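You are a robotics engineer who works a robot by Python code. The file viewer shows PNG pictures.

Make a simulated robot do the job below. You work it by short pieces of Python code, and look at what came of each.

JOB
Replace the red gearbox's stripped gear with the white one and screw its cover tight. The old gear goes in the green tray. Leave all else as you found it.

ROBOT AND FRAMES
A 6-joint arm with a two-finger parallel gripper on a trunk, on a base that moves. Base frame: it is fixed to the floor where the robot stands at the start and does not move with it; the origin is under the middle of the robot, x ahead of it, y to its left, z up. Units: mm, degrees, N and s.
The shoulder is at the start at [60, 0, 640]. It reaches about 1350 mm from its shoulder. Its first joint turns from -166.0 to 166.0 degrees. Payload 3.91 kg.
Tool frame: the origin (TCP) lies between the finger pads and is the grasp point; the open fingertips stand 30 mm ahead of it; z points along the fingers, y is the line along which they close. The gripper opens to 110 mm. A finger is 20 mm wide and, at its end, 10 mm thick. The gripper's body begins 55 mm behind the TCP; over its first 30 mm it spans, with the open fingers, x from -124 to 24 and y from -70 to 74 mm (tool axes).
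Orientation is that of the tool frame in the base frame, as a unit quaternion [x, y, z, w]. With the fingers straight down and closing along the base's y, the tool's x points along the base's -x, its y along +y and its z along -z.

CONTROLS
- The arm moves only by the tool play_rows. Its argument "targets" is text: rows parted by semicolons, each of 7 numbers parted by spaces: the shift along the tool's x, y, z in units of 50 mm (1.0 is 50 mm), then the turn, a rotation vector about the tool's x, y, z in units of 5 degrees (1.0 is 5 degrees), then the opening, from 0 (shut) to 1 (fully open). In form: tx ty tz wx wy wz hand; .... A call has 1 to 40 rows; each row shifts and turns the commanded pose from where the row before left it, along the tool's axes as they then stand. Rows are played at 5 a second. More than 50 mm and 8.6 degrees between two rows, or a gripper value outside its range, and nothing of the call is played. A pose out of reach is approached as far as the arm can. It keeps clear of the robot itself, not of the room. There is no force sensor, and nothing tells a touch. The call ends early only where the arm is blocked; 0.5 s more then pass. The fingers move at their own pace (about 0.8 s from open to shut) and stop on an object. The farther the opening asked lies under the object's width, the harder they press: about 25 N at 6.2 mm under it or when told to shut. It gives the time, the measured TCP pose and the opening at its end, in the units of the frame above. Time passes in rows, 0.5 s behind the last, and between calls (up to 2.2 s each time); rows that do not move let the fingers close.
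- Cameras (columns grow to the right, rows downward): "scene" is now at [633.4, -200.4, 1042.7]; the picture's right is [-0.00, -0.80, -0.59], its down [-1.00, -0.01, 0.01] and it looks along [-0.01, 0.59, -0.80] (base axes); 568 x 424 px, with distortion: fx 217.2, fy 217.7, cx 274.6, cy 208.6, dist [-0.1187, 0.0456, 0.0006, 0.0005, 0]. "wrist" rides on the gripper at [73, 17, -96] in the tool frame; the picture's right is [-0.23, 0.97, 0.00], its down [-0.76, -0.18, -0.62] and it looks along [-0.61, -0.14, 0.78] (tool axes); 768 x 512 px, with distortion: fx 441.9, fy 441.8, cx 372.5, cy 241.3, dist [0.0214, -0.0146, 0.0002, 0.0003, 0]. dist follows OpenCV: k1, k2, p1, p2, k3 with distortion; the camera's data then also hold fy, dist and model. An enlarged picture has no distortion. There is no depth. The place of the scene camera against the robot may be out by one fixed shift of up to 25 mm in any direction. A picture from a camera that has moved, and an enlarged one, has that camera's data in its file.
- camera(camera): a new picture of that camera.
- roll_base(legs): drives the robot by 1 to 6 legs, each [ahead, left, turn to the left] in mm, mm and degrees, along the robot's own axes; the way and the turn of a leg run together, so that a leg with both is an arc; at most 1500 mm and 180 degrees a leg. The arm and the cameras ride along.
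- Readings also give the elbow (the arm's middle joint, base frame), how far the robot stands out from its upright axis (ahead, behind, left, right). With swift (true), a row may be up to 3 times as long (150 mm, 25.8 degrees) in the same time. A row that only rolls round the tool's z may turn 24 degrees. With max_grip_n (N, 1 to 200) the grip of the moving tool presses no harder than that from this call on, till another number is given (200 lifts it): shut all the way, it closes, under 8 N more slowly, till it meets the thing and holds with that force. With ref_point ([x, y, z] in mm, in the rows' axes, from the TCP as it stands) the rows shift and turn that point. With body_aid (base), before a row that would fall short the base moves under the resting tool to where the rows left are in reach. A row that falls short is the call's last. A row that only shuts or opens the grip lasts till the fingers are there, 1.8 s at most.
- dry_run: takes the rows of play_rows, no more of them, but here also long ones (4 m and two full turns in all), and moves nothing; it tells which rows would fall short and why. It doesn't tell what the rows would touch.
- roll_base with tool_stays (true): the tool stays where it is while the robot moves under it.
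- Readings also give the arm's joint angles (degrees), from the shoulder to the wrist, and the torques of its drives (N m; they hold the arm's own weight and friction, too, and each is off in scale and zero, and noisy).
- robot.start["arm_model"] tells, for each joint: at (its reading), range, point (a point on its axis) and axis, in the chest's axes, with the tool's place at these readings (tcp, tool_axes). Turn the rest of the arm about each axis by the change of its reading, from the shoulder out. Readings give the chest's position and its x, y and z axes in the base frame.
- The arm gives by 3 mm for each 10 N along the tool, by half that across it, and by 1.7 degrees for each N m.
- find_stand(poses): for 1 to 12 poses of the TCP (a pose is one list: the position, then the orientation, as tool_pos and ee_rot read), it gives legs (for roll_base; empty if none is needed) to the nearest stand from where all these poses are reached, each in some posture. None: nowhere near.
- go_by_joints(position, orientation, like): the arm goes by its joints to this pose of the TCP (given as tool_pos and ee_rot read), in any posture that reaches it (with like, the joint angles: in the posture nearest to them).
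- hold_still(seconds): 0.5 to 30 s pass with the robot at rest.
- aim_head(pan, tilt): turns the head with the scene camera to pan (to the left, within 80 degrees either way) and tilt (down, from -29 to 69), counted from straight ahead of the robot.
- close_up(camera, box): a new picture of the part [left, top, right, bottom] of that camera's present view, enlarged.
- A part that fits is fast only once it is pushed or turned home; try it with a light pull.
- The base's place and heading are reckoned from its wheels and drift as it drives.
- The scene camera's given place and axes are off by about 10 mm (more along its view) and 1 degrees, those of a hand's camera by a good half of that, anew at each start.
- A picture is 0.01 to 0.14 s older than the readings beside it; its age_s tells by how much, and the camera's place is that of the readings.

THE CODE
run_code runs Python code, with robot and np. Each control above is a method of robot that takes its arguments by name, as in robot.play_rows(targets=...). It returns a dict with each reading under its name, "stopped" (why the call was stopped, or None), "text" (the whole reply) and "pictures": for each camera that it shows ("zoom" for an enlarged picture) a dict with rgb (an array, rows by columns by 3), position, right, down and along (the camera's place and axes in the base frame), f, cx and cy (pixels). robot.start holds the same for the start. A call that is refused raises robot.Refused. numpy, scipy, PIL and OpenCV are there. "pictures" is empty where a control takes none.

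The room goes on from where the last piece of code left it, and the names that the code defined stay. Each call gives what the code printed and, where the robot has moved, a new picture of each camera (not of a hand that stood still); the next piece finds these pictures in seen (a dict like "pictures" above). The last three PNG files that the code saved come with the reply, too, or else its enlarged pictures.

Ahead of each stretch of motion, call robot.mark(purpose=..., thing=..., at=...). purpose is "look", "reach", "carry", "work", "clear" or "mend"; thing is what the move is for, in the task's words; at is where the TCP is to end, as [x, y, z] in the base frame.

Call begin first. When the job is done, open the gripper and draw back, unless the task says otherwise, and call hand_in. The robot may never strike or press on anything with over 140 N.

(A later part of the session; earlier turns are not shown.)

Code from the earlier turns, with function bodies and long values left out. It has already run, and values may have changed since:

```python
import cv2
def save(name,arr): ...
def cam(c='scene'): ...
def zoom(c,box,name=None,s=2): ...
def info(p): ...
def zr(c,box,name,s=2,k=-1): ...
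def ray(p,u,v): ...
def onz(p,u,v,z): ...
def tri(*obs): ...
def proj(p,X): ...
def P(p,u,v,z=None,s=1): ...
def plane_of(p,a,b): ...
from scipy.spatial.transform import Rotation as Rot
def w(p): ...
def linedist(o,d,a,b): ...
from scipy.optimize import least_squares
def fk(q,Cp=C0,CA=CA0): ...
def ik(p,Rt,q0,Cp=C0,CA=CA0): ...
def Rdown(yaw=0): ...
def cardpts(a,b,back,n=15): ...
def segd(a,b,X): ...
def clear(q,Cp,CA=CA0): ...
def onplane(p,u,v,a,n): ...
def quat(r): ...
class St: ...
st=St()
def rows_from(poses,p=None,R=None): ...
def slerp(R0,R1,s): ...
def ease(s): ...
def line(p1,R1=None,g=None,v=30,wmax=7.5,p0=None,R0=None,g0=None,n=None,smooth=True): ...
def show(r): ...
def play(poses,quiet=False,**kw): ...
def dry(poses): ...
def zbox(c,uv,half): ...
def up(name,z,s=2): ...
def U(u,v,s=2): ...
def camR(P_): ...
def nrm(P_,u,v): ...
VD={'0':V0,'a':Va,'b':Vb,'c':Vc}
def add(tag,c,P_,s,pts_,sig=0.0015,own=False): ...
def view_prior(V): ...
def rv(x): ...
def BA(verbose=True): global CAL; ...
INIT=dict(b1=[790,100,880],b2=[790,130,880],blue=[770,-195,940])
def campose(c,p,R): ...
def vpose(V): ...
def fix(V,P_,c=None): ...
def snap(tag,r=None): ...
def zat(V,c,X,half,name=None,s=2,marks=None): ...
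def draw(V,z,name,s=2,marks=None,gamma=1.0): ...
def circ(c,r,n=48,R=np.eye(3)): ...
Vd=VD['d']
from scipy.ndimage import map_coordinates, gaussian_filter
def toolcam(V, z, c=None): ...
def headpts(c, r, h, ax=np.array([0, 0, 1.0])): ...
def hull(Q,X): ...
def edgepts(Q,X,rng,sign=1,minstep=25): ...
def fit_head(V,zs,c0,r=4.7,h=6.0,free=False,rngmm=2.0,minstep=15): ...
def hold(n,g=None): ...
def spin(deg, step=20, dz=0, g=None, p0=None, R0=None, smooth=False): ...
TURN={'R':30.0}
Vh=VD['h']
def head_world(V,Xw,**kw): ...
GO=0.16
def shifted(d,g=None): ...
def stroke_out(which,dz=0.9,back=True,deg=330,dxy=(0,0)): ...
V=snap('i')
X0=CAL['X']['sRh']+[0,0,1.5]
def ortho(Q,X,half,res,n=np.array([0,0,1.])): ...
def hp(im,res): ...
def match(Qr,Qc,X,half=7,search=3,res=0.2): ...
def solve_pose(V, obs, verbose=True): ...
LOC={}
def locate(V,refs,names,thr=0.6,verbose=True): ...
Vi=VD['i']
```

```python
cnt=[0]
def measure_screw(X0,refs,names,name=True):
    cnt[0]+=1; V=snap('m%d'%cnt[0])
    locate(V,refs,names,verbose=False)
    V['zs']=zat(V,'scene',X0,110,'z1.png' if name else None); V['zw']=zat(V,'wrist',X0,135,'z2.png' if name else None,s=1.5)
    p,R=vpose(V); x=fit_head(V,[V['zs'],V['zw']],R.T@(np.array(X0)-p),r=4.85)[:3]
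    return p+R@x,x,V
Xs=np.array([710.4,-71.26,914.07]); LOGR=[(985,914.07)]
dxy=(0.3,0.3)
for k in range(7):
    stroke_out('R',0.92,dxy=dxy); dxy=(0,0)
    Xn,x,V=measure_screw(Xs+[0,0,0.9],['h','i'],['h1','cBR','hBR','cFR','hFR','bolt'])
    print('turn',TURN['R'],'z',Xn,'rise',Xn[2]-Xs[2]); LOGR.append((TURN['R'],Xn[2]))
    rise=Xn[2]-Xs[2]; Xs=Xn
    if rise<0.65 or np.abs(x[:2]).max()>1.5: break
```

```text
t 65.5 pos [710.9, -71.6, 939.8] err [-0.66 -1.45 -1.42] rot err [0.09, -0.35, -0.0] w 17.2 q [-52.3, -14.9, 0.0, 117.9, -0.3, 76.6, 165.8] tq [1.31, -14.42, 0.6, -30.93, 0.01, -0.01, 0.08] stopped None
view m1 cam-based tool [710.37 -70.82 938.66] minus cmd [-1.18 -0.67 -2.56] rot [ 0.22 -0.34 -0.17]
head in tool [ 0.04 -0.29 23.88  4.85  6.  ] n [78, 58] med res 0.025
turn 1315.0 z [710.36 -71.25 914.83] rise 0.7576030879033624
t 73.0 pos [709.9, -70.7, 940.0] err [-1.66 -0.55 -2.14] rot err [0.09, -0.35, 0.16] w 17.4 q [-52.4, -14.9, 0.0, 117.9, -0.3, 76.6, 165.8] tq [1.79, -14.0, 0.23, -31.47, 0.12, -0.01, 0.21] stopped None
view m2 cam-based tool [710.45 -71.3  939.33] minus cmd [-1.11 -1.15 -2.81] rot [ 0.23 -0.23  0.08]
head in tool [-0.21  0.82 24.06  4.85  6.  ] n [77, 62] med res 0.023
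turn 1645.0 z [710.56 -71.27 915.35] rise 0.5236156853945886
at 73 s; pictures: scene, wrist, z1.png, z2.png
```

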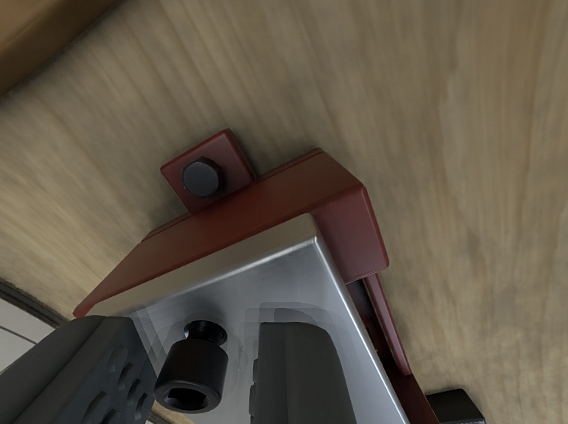

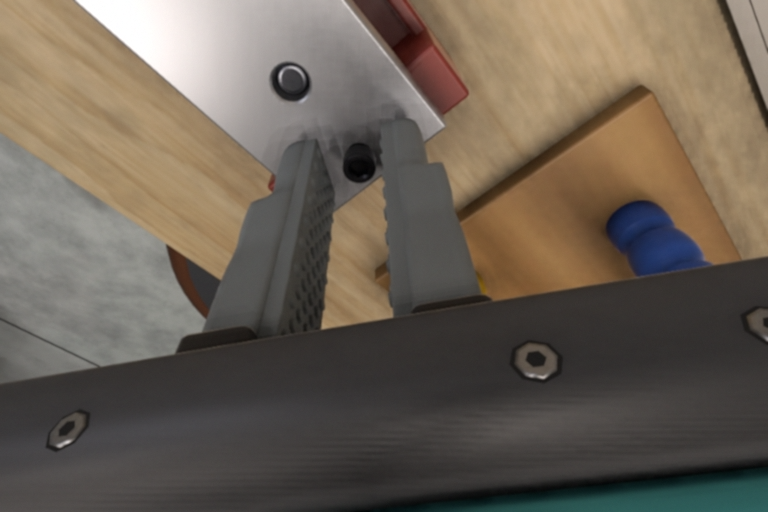

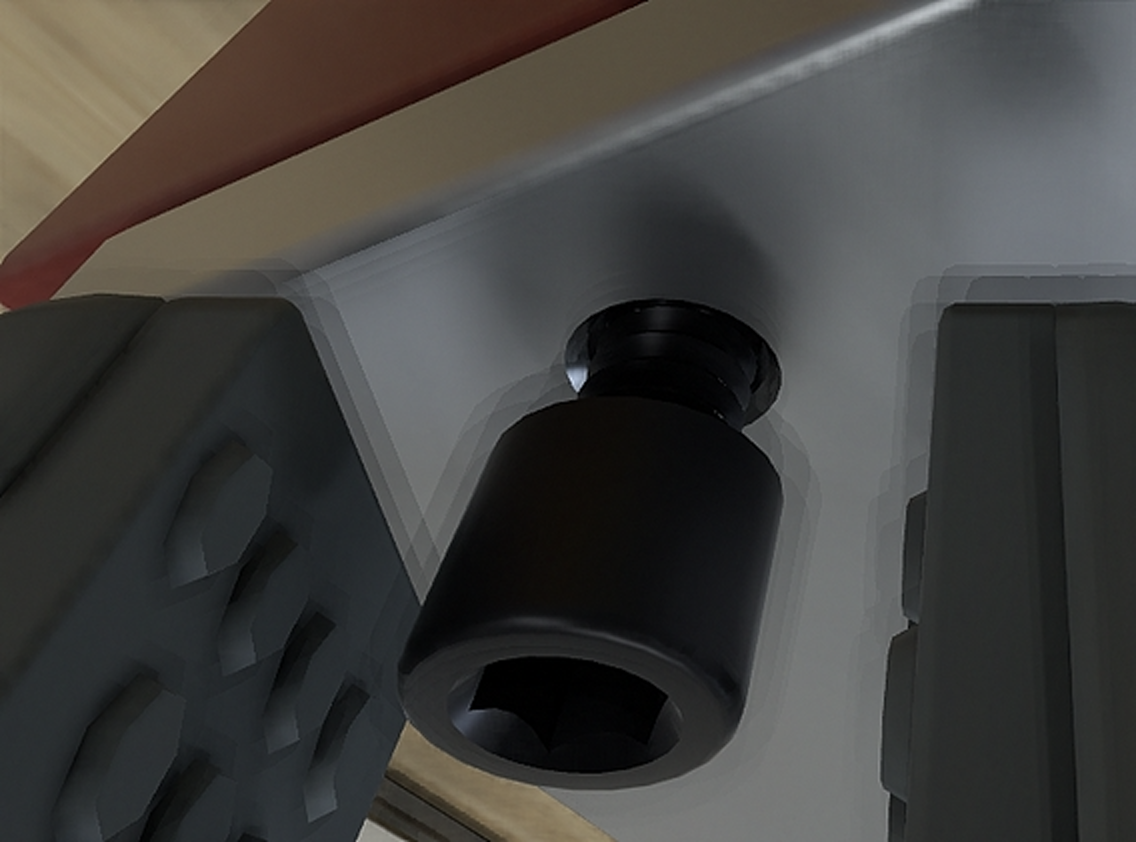

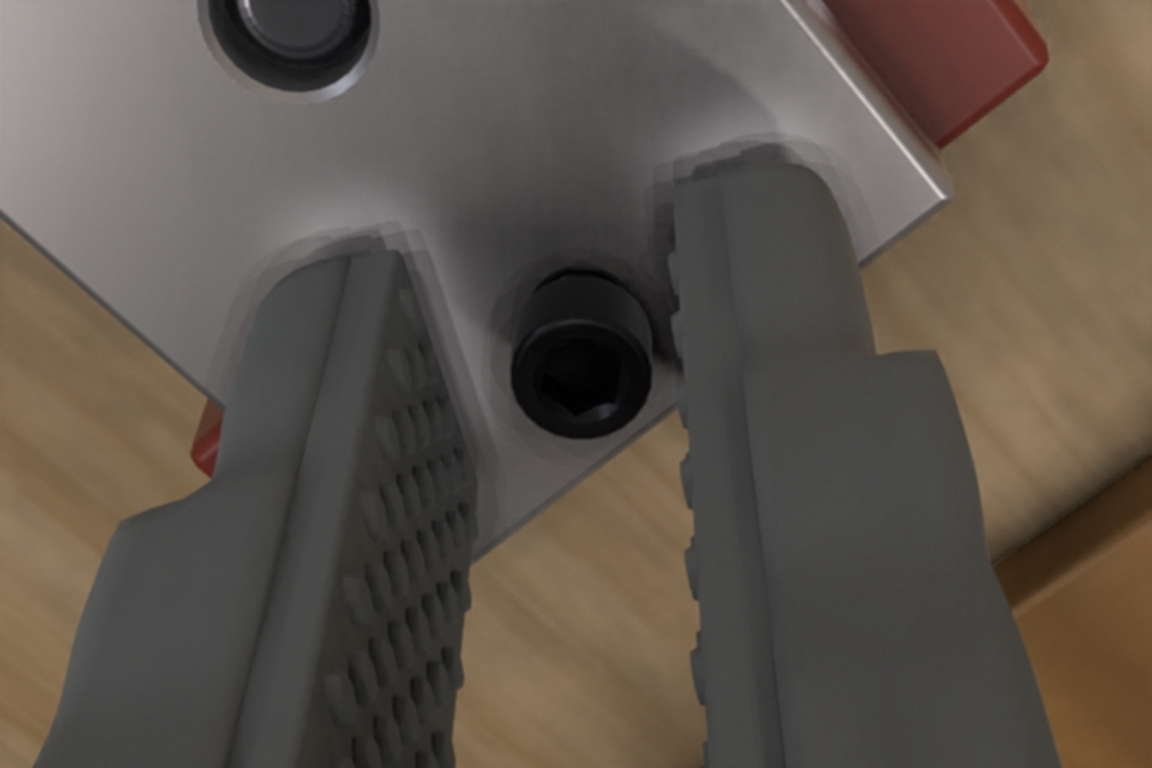

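```python
def arc_edges(Q,X,rng,sign,minstep=8,sig=0.8):
    g=gaussian_filter(Q['rgb'].astype(float).mean(2),sig); uv=proj(Q,X); T=np.gradient(uv,axis=0); T/=np.linalg.norm(T,axis=1)[:,None]
    N=np.stack([T[:,1],-T[:,0]],1); cen=proj(Q,X.mean(0))[0]
    if ((uv-cen)*N).sum()<0: N=-N
    t=np.arange(-rng,rng+.01,0.25); out=[]
    for p_,n_ in zip(uv,N):
        xy=p_+np.outer(t,n_)
        if xy.min()<0 or xy[:,0].max()>g.shape[1]-1 or xy[:,1].max()>g.shape[0]-1: continue
        pr=map_coordinates(g,[xy[:,1],xy[:,0]],order=1); dg=pr[8:]-pr[:-8]; dg=np.abs(dg) if sign==0 else sign*dg; i=np.argmax(dg)
        if dg[i]>minstep: out.append(xy[i+4])
    return np.array(out)
def to_plane(Q,uv,z):
    x=(uv[:,0]-Q['cx'])/Q['f']; y=(uv[:,1]-Q['cy'])/Q['f']
    d=np.outer(x,Q['right'])+np.outer(y,Q['down'])+Q['along']; return Q['position']+d*((z-Q['position'][2])/d[:,2])[:,None]
def gap(V,x,g0,r=3.9):
    Q=toolcam(V,V['zs']); z=x[2]+6+g0
    a=np.radians(np.linspace(180-80,180+80,40))
    for it in range(3):
        X=np.stack([x[0]+r*np.cos(a),x[1]+r*np.sin(a),z+0*a],1); e=arc_edges(Q,X,14/(1+it),1)
        s=least_squares(lambda y:np.linalg.norm(to_plane(Q,e,y[0])[:,:2]-x[:2],axis=1)-y[1],[z,r],loss='cauchy',f_scale=0.05); z,r=s.x
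    return z-x[2]-6,r,len(e),np.median(np.abs(s.fun))
for t,x,g0 in (('i',[0.7,0.63,24.6],2.5),('m1',[0.04,-0.29,23.88],3.3),('m2',[-0.21,0.82,24.06],4.0)):
    print(t,np.round(gap(VD[t],np.array(x),g0),2))
```

```text
i [ 2.57  3.94 40.    0.02]
m1 [ 3.48  3.93 39.    0.01]
m2 [ 4.01  3.95 40.    0.01]
at 73 s; pictures: none, as the robot has not moved
```

```python
from scipy.interpolate import CubicSpline
def curve(wps,R1=None,g=None,v=30,wmax=7.5,rad=25,n=None,rot_span=(0,1),yaw_by=None,gfun=None):
    # polyline from the present aim through wps with rounded corners, eased speed
    P_=[st.p]+[np.array(w_,float) for w_ in wps]; pts_=[P_[0]]
    for i in range(1,len(P_)-1):
        a,b,c=P_[i-1],P_[i],P_[i+1]; la=np.linalg.norm(b-a); lc=np.linalg.norm(c-b)
        ra=min(rad,la*(0.5 if i>1 else 0.6)); rc=min(rad,lc*(0.5 if i<len(P_)-2 else 0.6))
        s=b+(a-b)/la*ra; e=b+(c-b)/lc*rc
        pts_+=[(1-t)**2*s+2*t*(1-t)*b+t*t*e for t in np.linspace(0,1,9)]
    pts_.append(P_[-1]); pts_=np.array(pts_)
    L=np.r_[0,np.cumsum(np.linalg.norm(np.diff(pts_,axis=0),axis=1))]
    R1=st.R if R1 is None else R1; g=st.g if g is None else g
    if yaw_by is None: ang=np.degrees(np.linalg.norm(Rot.from_matrix(st.R.T@R1).as_rotvec()))
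    else: ang=abs(yaw_by); Rr=rv([0,0,-yaw_by])@R1
    def build(n):
        out=[]
        for i in range(1,n+1):
            s=ease(i/n); p=np.array([np.interp(s*L[-1],L,pts_[:,k]) for k in range(3)])
            u=np.clip((i/n-rot_span[0])/(rot_span[1]-rot_span[0]),0,1); u=0.6*u+0.4*ease(u)
            R=slerp(st.R,R1,u) if yaw_by is None else rv([0,0,yaw_by*u])@slerp(st.R,Rr,u)
            out.append((p,R,g if gfun is None else gfun(i/n)))
        return out
    if n is None: n=int(max(2,np.ceil(1.5*L[-1]/v),np.ceil(1.22*ang/wmax/(rot_span[1]-rot_span[0]))))
    return build(n)
b1=CAL['X']['b1'].copy(); b2=CAL['X']['b2'].copy()
robot.mark(purpose="carry", thing="right cover screw", at=[b1[0],b1[1],904])
p=st.p+st.R@np.array([0,0.4,-1.0])
r=play([(p,st.R,GO),(p,st.R,0.0)]+line(p+[0,0,14],None,0.0,p0=p,n=4))
V=snap('j')
V['zs']=zoom('scene',[90,230,310,424],'z1.png')
```

```text
t 74.8 pos [710.4, -71.6, 956.4] err [-1.53 -1.29 -0.74] rot err [-0.03, -0.16, -0.1] w 8.9 q [-52.1, -15.1, 0.0, 116.4, -0.2, 78.4, 165.7] tq [1.6, -14.65, 0.38, -31.3, 0.08, 0.01, 0.17] stopped None
view j cam-based tool [710.32 -70.48 955.25] minus cmd [-1.6  -0.17 -1.89] rot [ 0.22 -0.09 -0.09]
at 75 s; pictures: scene, wrist, z1.png
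```

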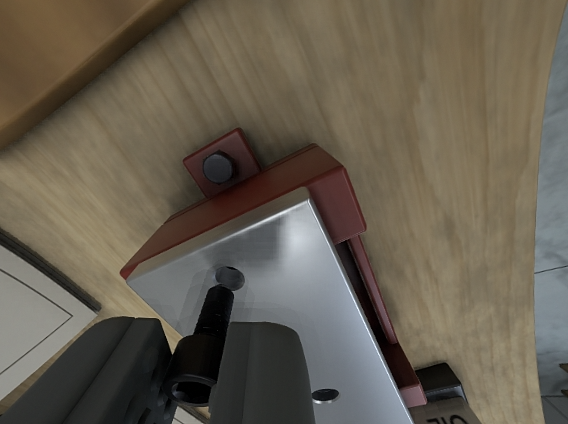

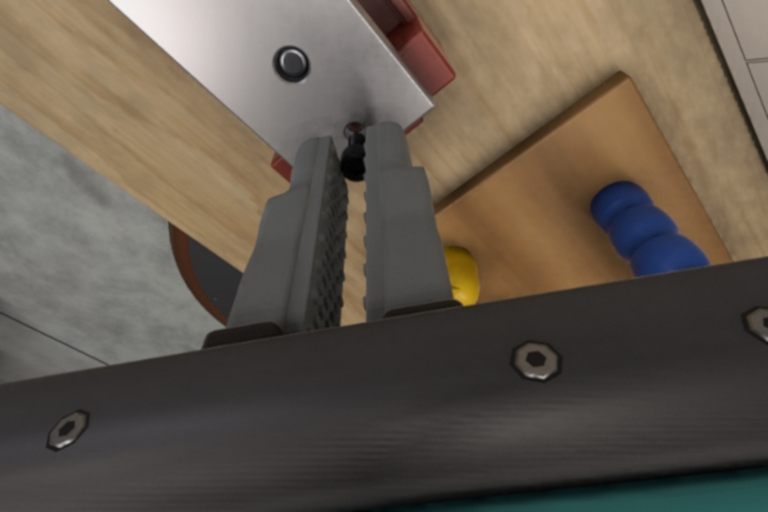

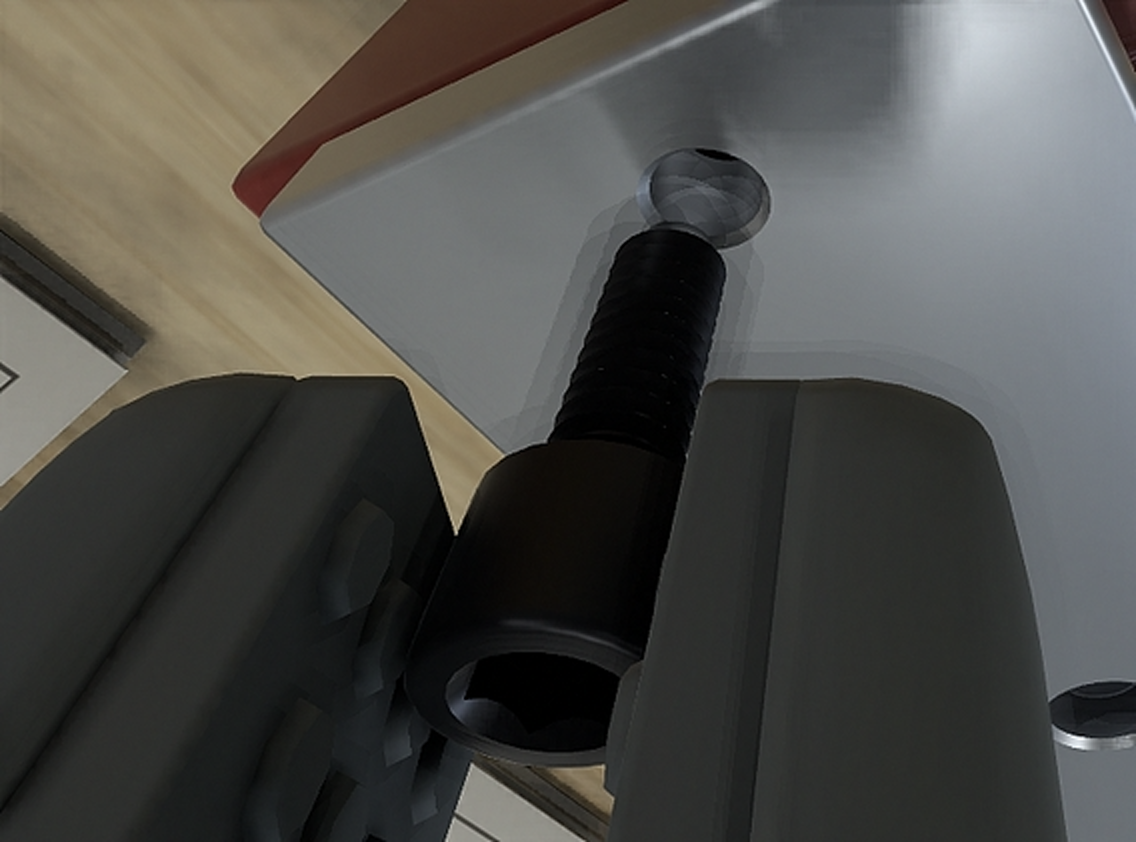

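```python
Vj=VD['j']; Vj['zw']=zoom('wrist',[290,110,420,196]); draw(Vj,Vj['zw'],'z3.png',1.5,gamma=0.6)
Q=toolcam(Vj,Vj['zs'])
def screw_marks(c,L=13,ax=np.array([0,0,1.])):
    return [circ(c,4.4),circ(c+6*ax,4.85),circ(c+(6+L-0.6)*ax,2.9)]
def drawT(V,z,name,marks,s=2,gamma=0.7):
    p,R=vpose(V); return draw(V,z,name,s,[ (R@np.atleast_2d(np.array(m,float)).T).T+p for m in marks],gamma)
def fit_screw(V,zs,c0,L=13.0,tilt=(0,0),freeL=False):
    Qs=[toolcam(V,z) for z in zs]; x=np.r_[c0,tilt,L]
    def parts(y):
        ax=np.array([y[3],y[4],1.]); ax/=np.linalg.norm(ax); e1=np.cross([0,1,0],ax);e1/=np.linalg.norm(e1);Rm=np.array([e1,np.cross(ax,e1),ax]).T
        return headpts(y[:3],4.85,6,ax), np.vstack([circ(y[:3]+6*ax,2.9,48,Rm),circ(y[:3]+(6+y[5]-0.7)*ax,2.9,48,Rm),circ(y[:3]+(6+y[5])*ax,2.3,48,Rm)]),ax
    for it in range(4):
        E=[]
        for Q in Qs:
            sc=Q['f']/((x[:3]-Q['position'])@Q['along']); A,B,_=parts(x)
            for k,(M,O) in enumerate(((A,B),(B,A))):
                e=edgepts(Q,M,max(4,sc*1.3/(1+it)),minstep=12)
                if len(e)==0: continue
                _,eq=hull(Q,O); e=e[(e@eq[:,:2].T+eq[:,2]).max(1)>3]
                if len(e): E.append((Q,k,e,sc))
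        def res(y):
            PP=parts(y); out=[]
            for Q,k,e,sc in E:
                _,eq=hull(Q,PP[k]); out.append((e@eq[:,:2].T+eq[:,2]).max(1)/sc)
            out.append(np.array([(y[5]-L)*(0.01 if freeL else 30),y[3],y[4]])); return np.concatenate(out)
        s=least_squares(res,x,loss='cauchy',f_scale=0.06); x=s.x
    ax=parts(x)[2]; tip=x[:3]+(6+x[5])*ax
    print('screw top',x[:3],'tilt deg',np.degrees(x[3:5]),'L',round(x[5],2),'tip',tip,'n',[len(e[2]) for e in E],'med',np.median(np.abs(s.fun)).round(3))
    return x[:3],ax,tip,x[5]
c,ax,tip,L=fit_screw(Vj,[Vj['zs'],Vj['zw']],[0,0,24.8],L=14,freeL=True)
drawT(Vj,Vj['zs'],'z1.png',screw_marks(c,L,ax)); drawT(Vj,Vj['zw'],'z3.png',screw_marks(c,L,ax),s=1.5)
```

```text
screw top [-0.2  -0.02 24.9 ] tilt deg [ 0.   -0.15] L 13.23 tip [-0.2  -0.07 44.13] n [20, 55, 35, 30] med 0.021
at 75 s; pictures: z1.png, z3.png
```

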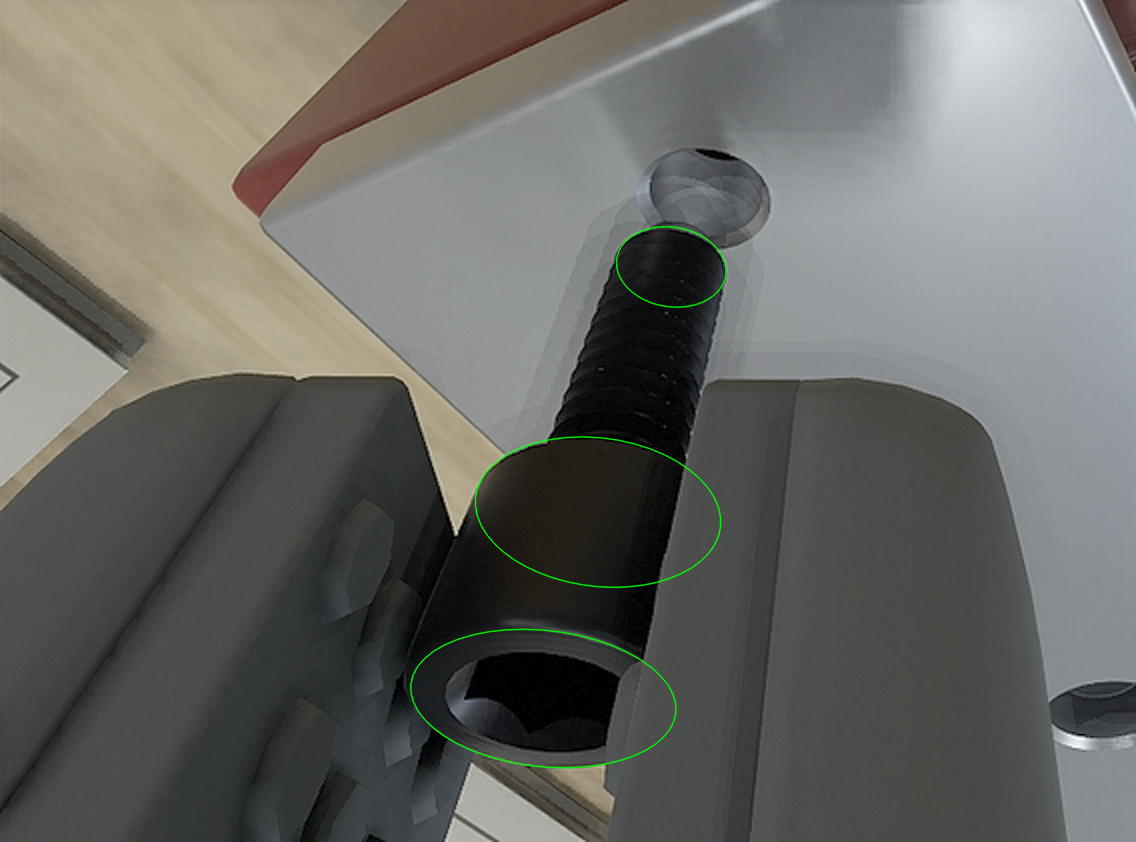

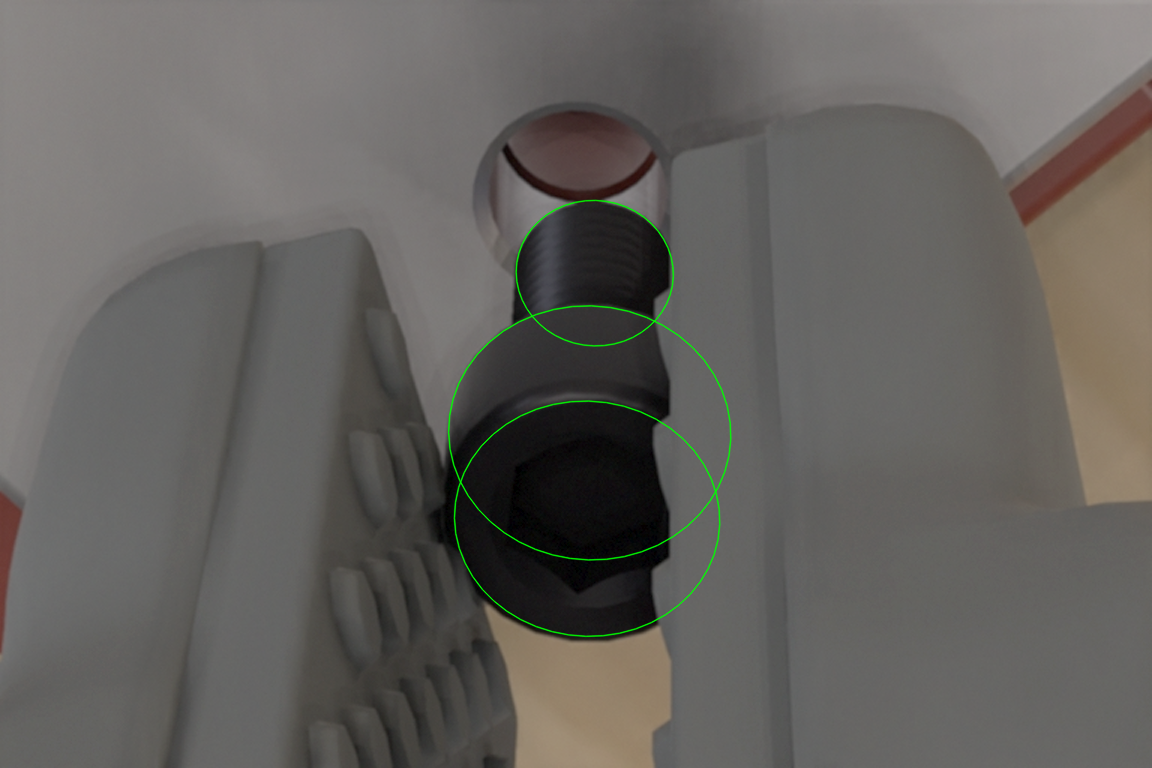

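```python
OFF=np.array([1.4,1.0,1.8])   # aim minus true place, seen so far
r=play(curve([[st.p[0],st.p[1],975],[b1[0]+1.4,b1[1]+1,975],b1+OFF+[0,0,56]],Rdown(-100),v=32,rad=30))
V=snap('k')
V['zs']=zat(V,'scene',b1,90,'z1.png',marks=[[b1],[b2]])
V['zw']=zat(V,'wrist',b1,120,'z2.png',s=1.5,marks=[[b1],[b2]])
```

```text
t 77.8 pos [795.5, 121.2, 928.8] err [-1.37 -1.2  -1.47] rot err [-0.01, -0.16, 0.02] w 8.9 q [-56.6, 5.2, 0.0, 99.0, -0.2, 75.5, 157.3] tq [0.91, -45.77, 0.5, -30.33, 0.03, -0.12, 0.24] stopped None
view k cam-based tool [795.28 121.47 928.57] minus cmd [-1.59 -0.93 -1.69] rot [ 0.17 -0.14 -0.21]
at 78 s; pictures: scene, wrist, z1.png, z2.png
```

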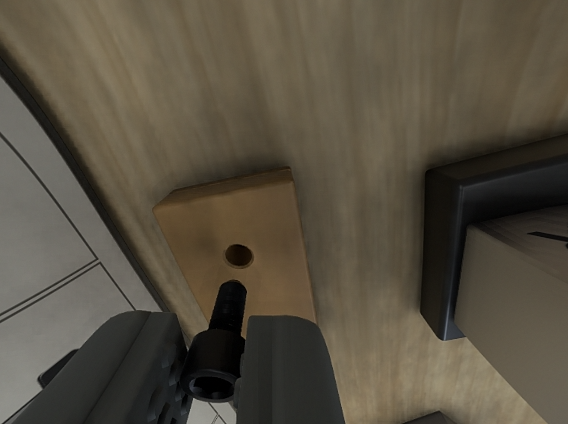

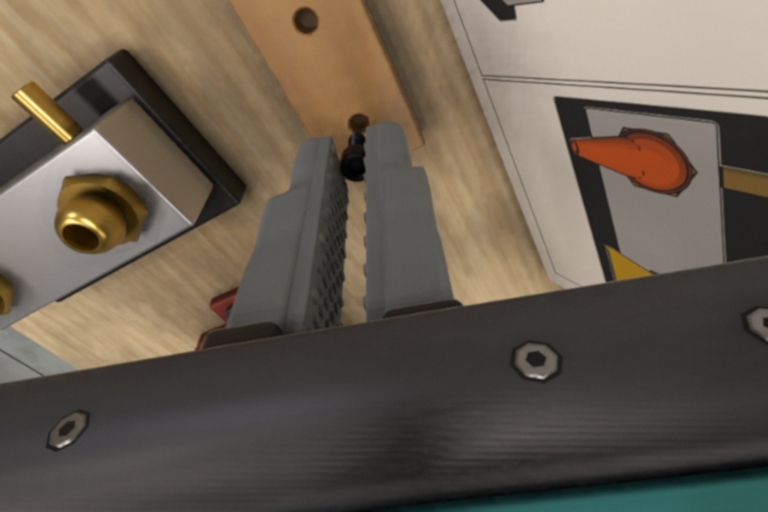

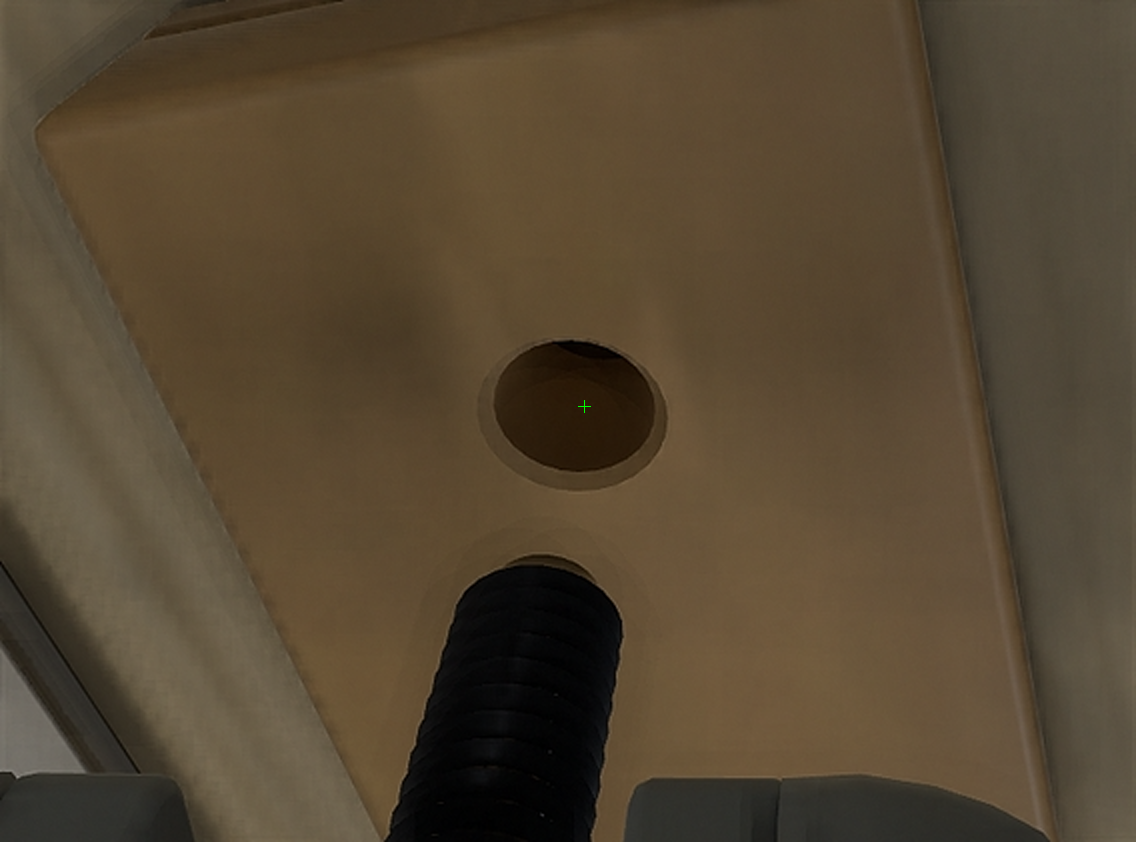

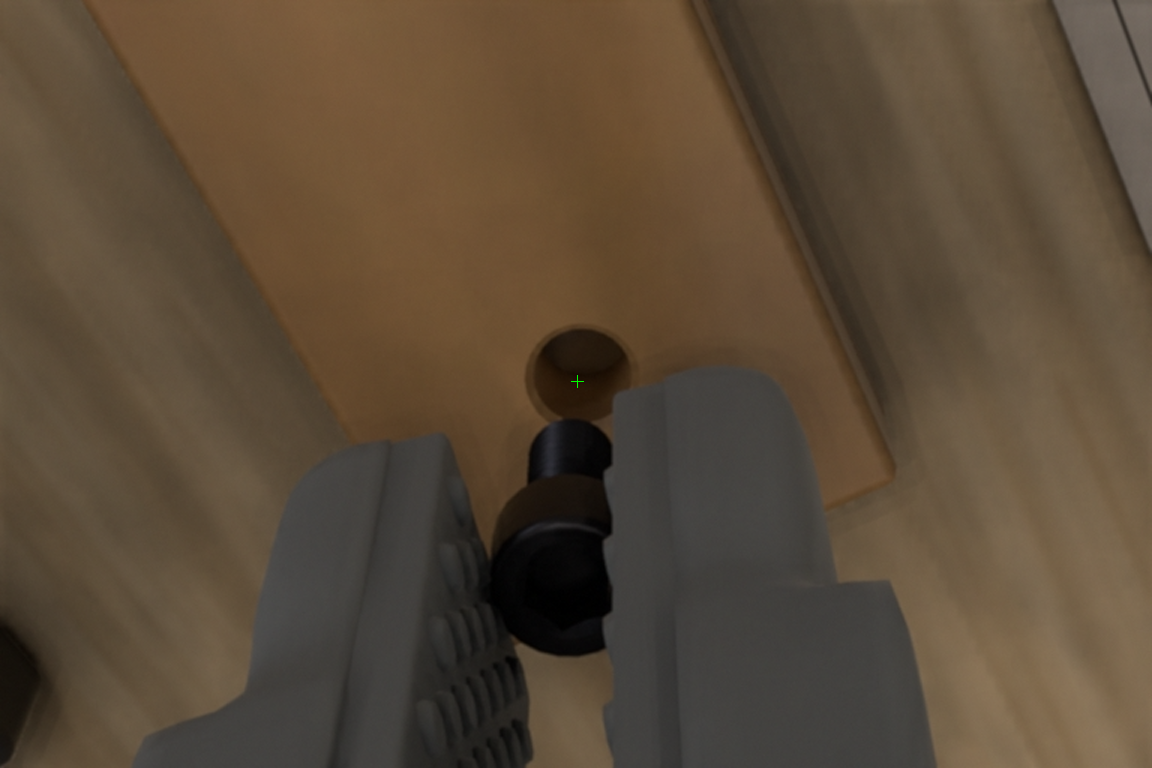

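```python
Vk=VD['k']
def triT(V,zs,uvs,zw,uvw,ss=2,sw=1.5):
    X,e=tri((toolcam(V,zs),*U(*uvs,ss)),(toolcam(V,zw),*U(*uvw,sw))); print('in tool',X,e); return X
h=triT(Vk,Vk['zs'],(572,414),Vk['zw'],(581,377))
Q=toolcam(Vk,Vk['zs']); e=to_plane(Q,np.array([U(478,410),U(666,418),U(495,403),U(654,408)]),h[2]); print('dia',np.linalg.norm(e[0]-e[1]),np.linalg.norm(e[2]-e[3]))
add('k','scene',Vk['zs'],2,dict(b1=(572,414)),0.002); add('k','wrist',Vk['zw'],1.5,dict(b1=(581,377)),0.001); add('k','wrist',Vk['wrist'],1,dict(b2=(305.5,20.5)),0.002)
d=h-np.array([-0.2,-0.05,30.9]); print(d)
p1=st.p+st.R@np.array([d[0],d[1],8]); p2=st.p+st.R@np.array([d[0],d[1],d[2]-1.0])
r=play(line(p1,n=2)+line(p2,p0=p1,n=6))
V=snap('l'); V['zs']=zoom('scene',[110,250,330,424],'z1.png')
AIM_b1=st.p.copy()
```

```text
in tool [ 0.08  0.57 55.89] [0.05, 0.05]
dia 8.268399734781354 6.971961257801046
[ 0.28  0.62 24.99]
t 79.4 pos [795.6, 122.3, 909.1] err [-1.93 -0.28  2.82] rot err [0.13, -0.34, -0.14] w 8.9 q [-56.6, 5.6, 0.0, 100.7, -0.3, 73.3, 157.3] tq [1.23, -39.63, 0.56, -24.82, 0.27, -0.09, 0.18] stopped None
view l cam-based tool [795.68 122.45 908.52] minus cmd [-1.85 -0.13  2.25] rot [ 0.19 -0.2  -0.29]
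at 79 s; pictures: scene, wrist, z1.png
```

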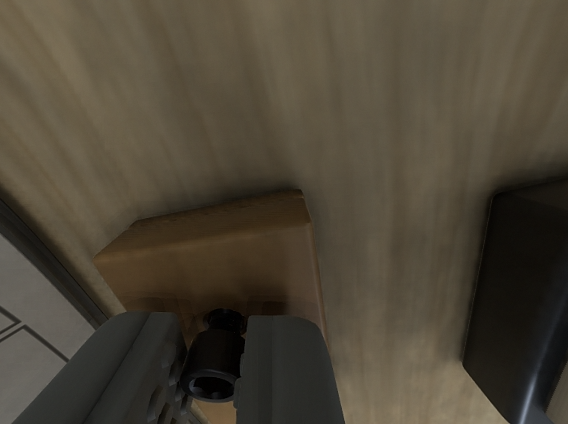

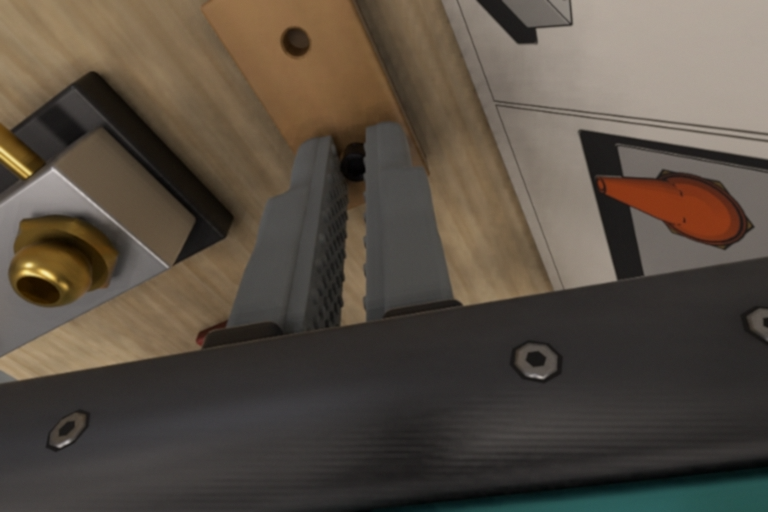

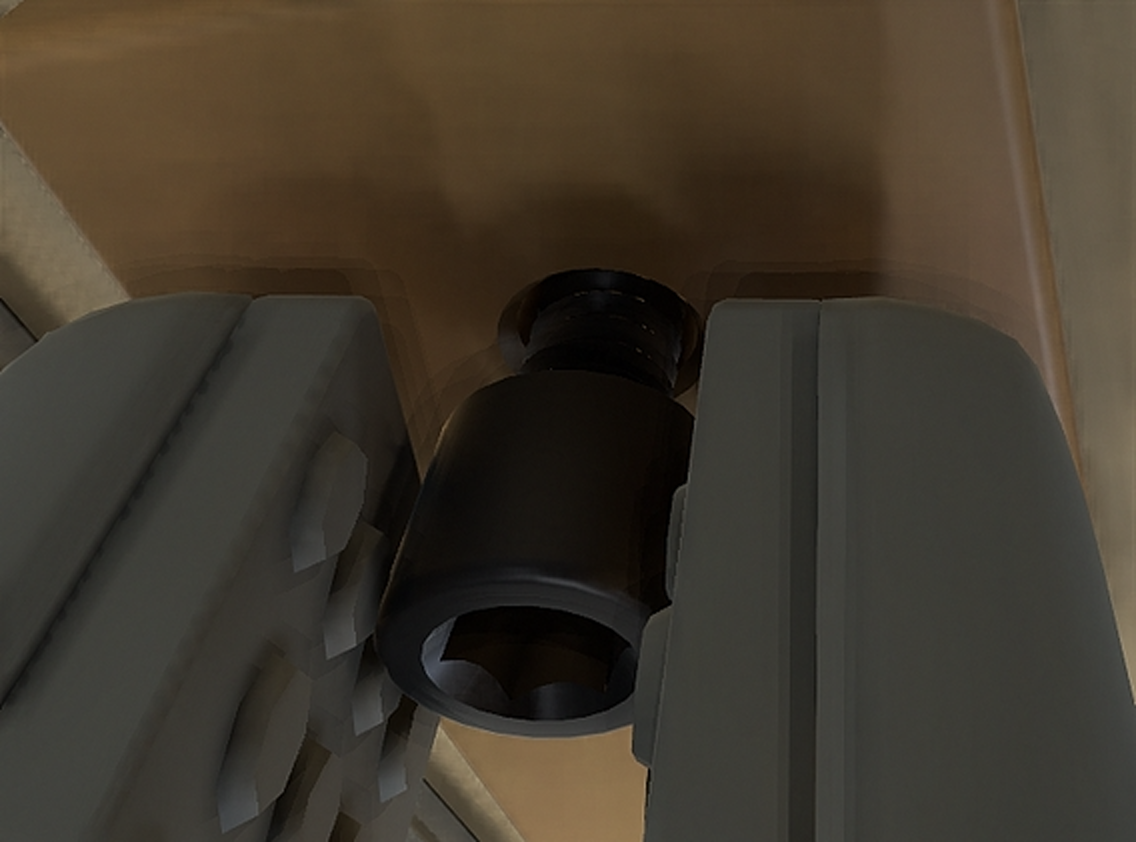

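```python
robot.mark(purpose="clear", thing="right cover screw", at=[795.5,122,960])
AIM_b1=st.p+[0,0,4.2]
play([(AIM_b1,st.R,0.0),(AIM_b1,st.R,GO),(AIM_b1,st.R,GO)],quiet=True)
sL=np.array([701.3,34.4,911.7])
robot.mark(purpose="reach", thing="left cover screw", at=[sL[0],sL[1],937])
r=play(curve([[st.p[0],st.p[1],965],[sL[0]+8,sL[1]+8,968],sL+OFF+[0,0,38]],Rdown(-105),v=28,rad=25))
V=snap('n')
V['zs']=zat(V,'scene',sL,110,'z1.png',marks=[circ(sL,4.4)])
V['zw']=zat(V,'wrist',sL,135,'z2.png',s=1.5,marks=[circ(sL,4.4)])
x=head_world(V,sL)
```

```text
t 83.0 pos [702.5, 35.5, 949.3] err [-0.2  0.1 -2.2] rot err [-0.04, -0.32, -0.11] w 18.0 q [-60.2, -6.8, 0.0, 109.7, -0.3, 76.9, 165.8] tq [1.29, -26.68, 0.29, -30.75, 0.13, -0.02, 0.04] stopped None
view n cam-based tool [700.67  35.62 949.05] minus cmd [-2.03  0.22 -2.45] rot [ 0.08 -0.16 -0.1 ]
head in tool [-0.27  0.49 37.4   4.85  6.  ] n [90, 65] med res 0.019
world [701.19  35.28 911.65]
at 83 s; pictures: scene, wrist, z1.png, z2.png
```

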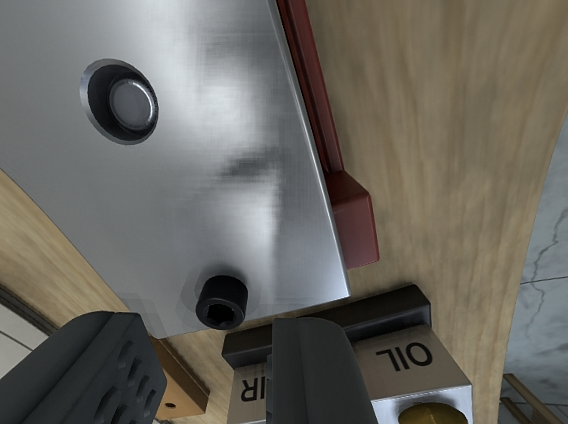

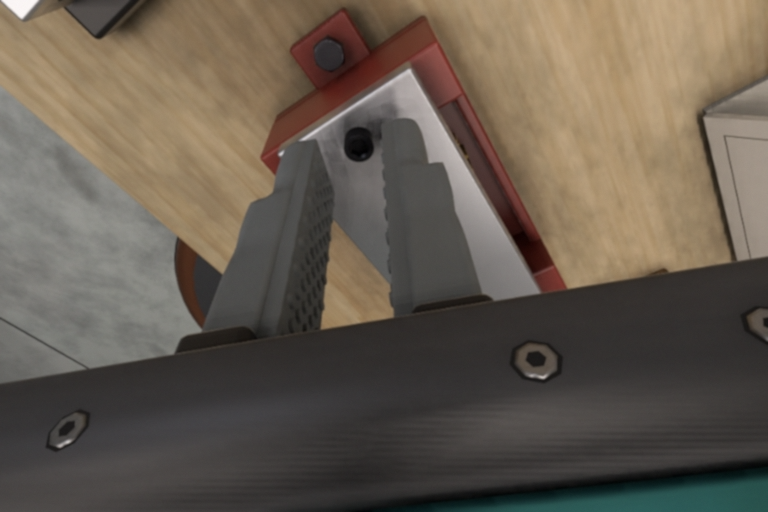

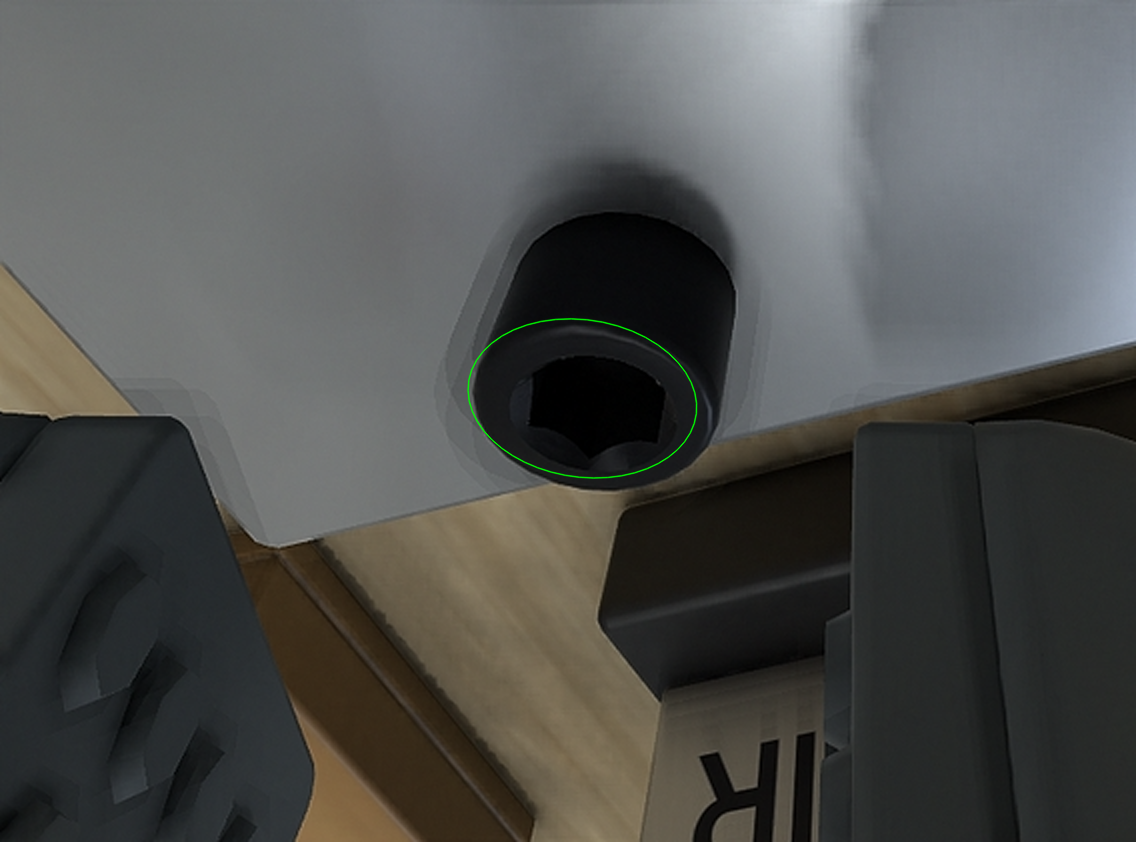

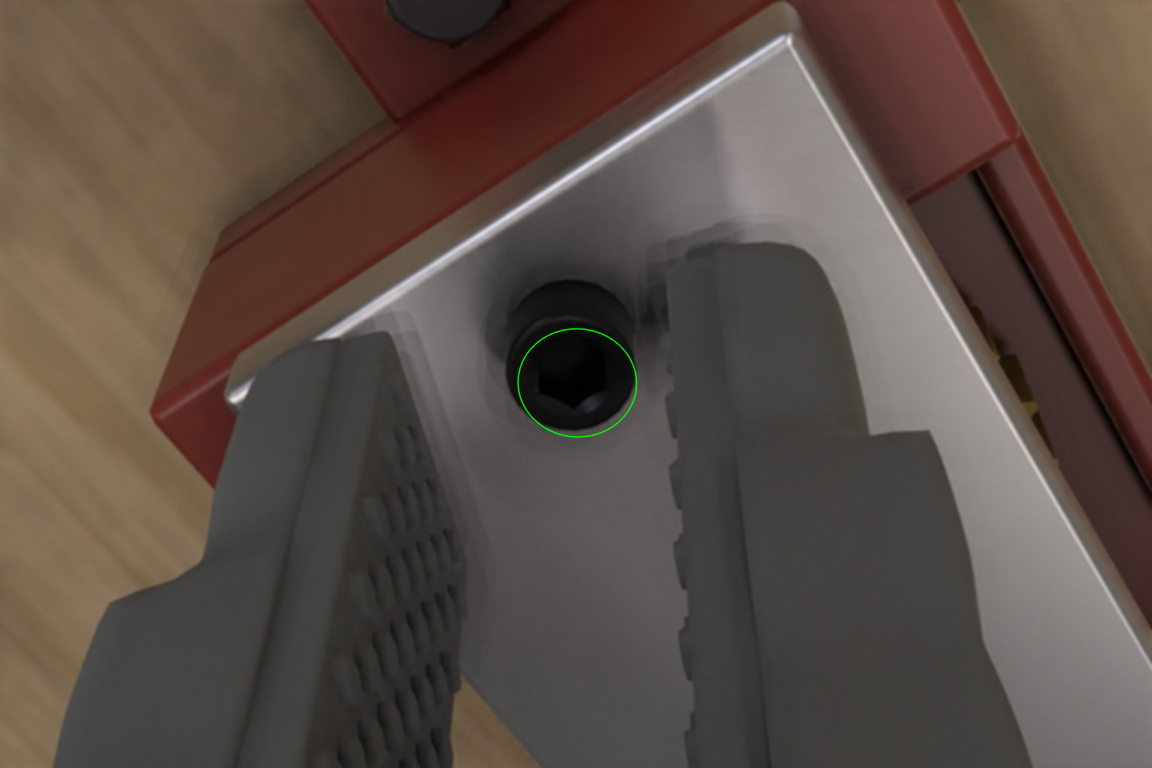

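```python
Vn=VD['n']
add('n','scene',Vn['zs'],2,dict(sL=(596,410)),0.003); add('n','wrist',Vn['zw'],1.5,dict(sL=(571,375),cBL=(789,39),cFL=(229,403),hFL=(153,412)),0.001)
add('n','scene',Vn['scene'],1,dict(cFL=(349,296),h2=(119,101.5),hFL=(379,260)),0.005)
INIT['hFL']=[665,42,897]
TURN['L']=0
tgt=st.p+st.R@np.array([-0.25,0.45,12.5])
play(line(tgt,None,GO,n=4),quiet=True)
robot.mark(purpose="work", thing="left cover screw", at=[sL[0],sL[1],940])
stroke_out('L',0.5)
V=snap('o'); V['zs']=zat(V,'scene',sL,110,'z1.png'); V['zw']=zat(V,'wrist',sL,135,'z2.png',s=1.5)
x=head_world(V,sL+[0,0,0.7])
```

```text
t 91.2 pos [702.6, 34.3, 937.4] err [-0.47 -0.74 -2.1 ] rot err [-0.11, -0.23, -0.37] w 17.7 q [-60.1, -6.6, 0.0, 110.8, -0.3, 75.6, 165.9] tq [1.51, -26.62, 0.49, -31.04, 0.16, 0.02, 0.16] stopped None
view o cam-based tool [701.94  34.08 936.7 ] minus cmd [-1.13 -0.96 -2.8 ] rot [-0.04 -0.15 -0.37]
head in tool [-0.16 -0.01 24.1   4.85  6.  ] n [65, 49] med res 0.027
world [701.96  33.9  912.6 ]
at 91 s; pictures: scene, wrist, z1.png, z2.png
```

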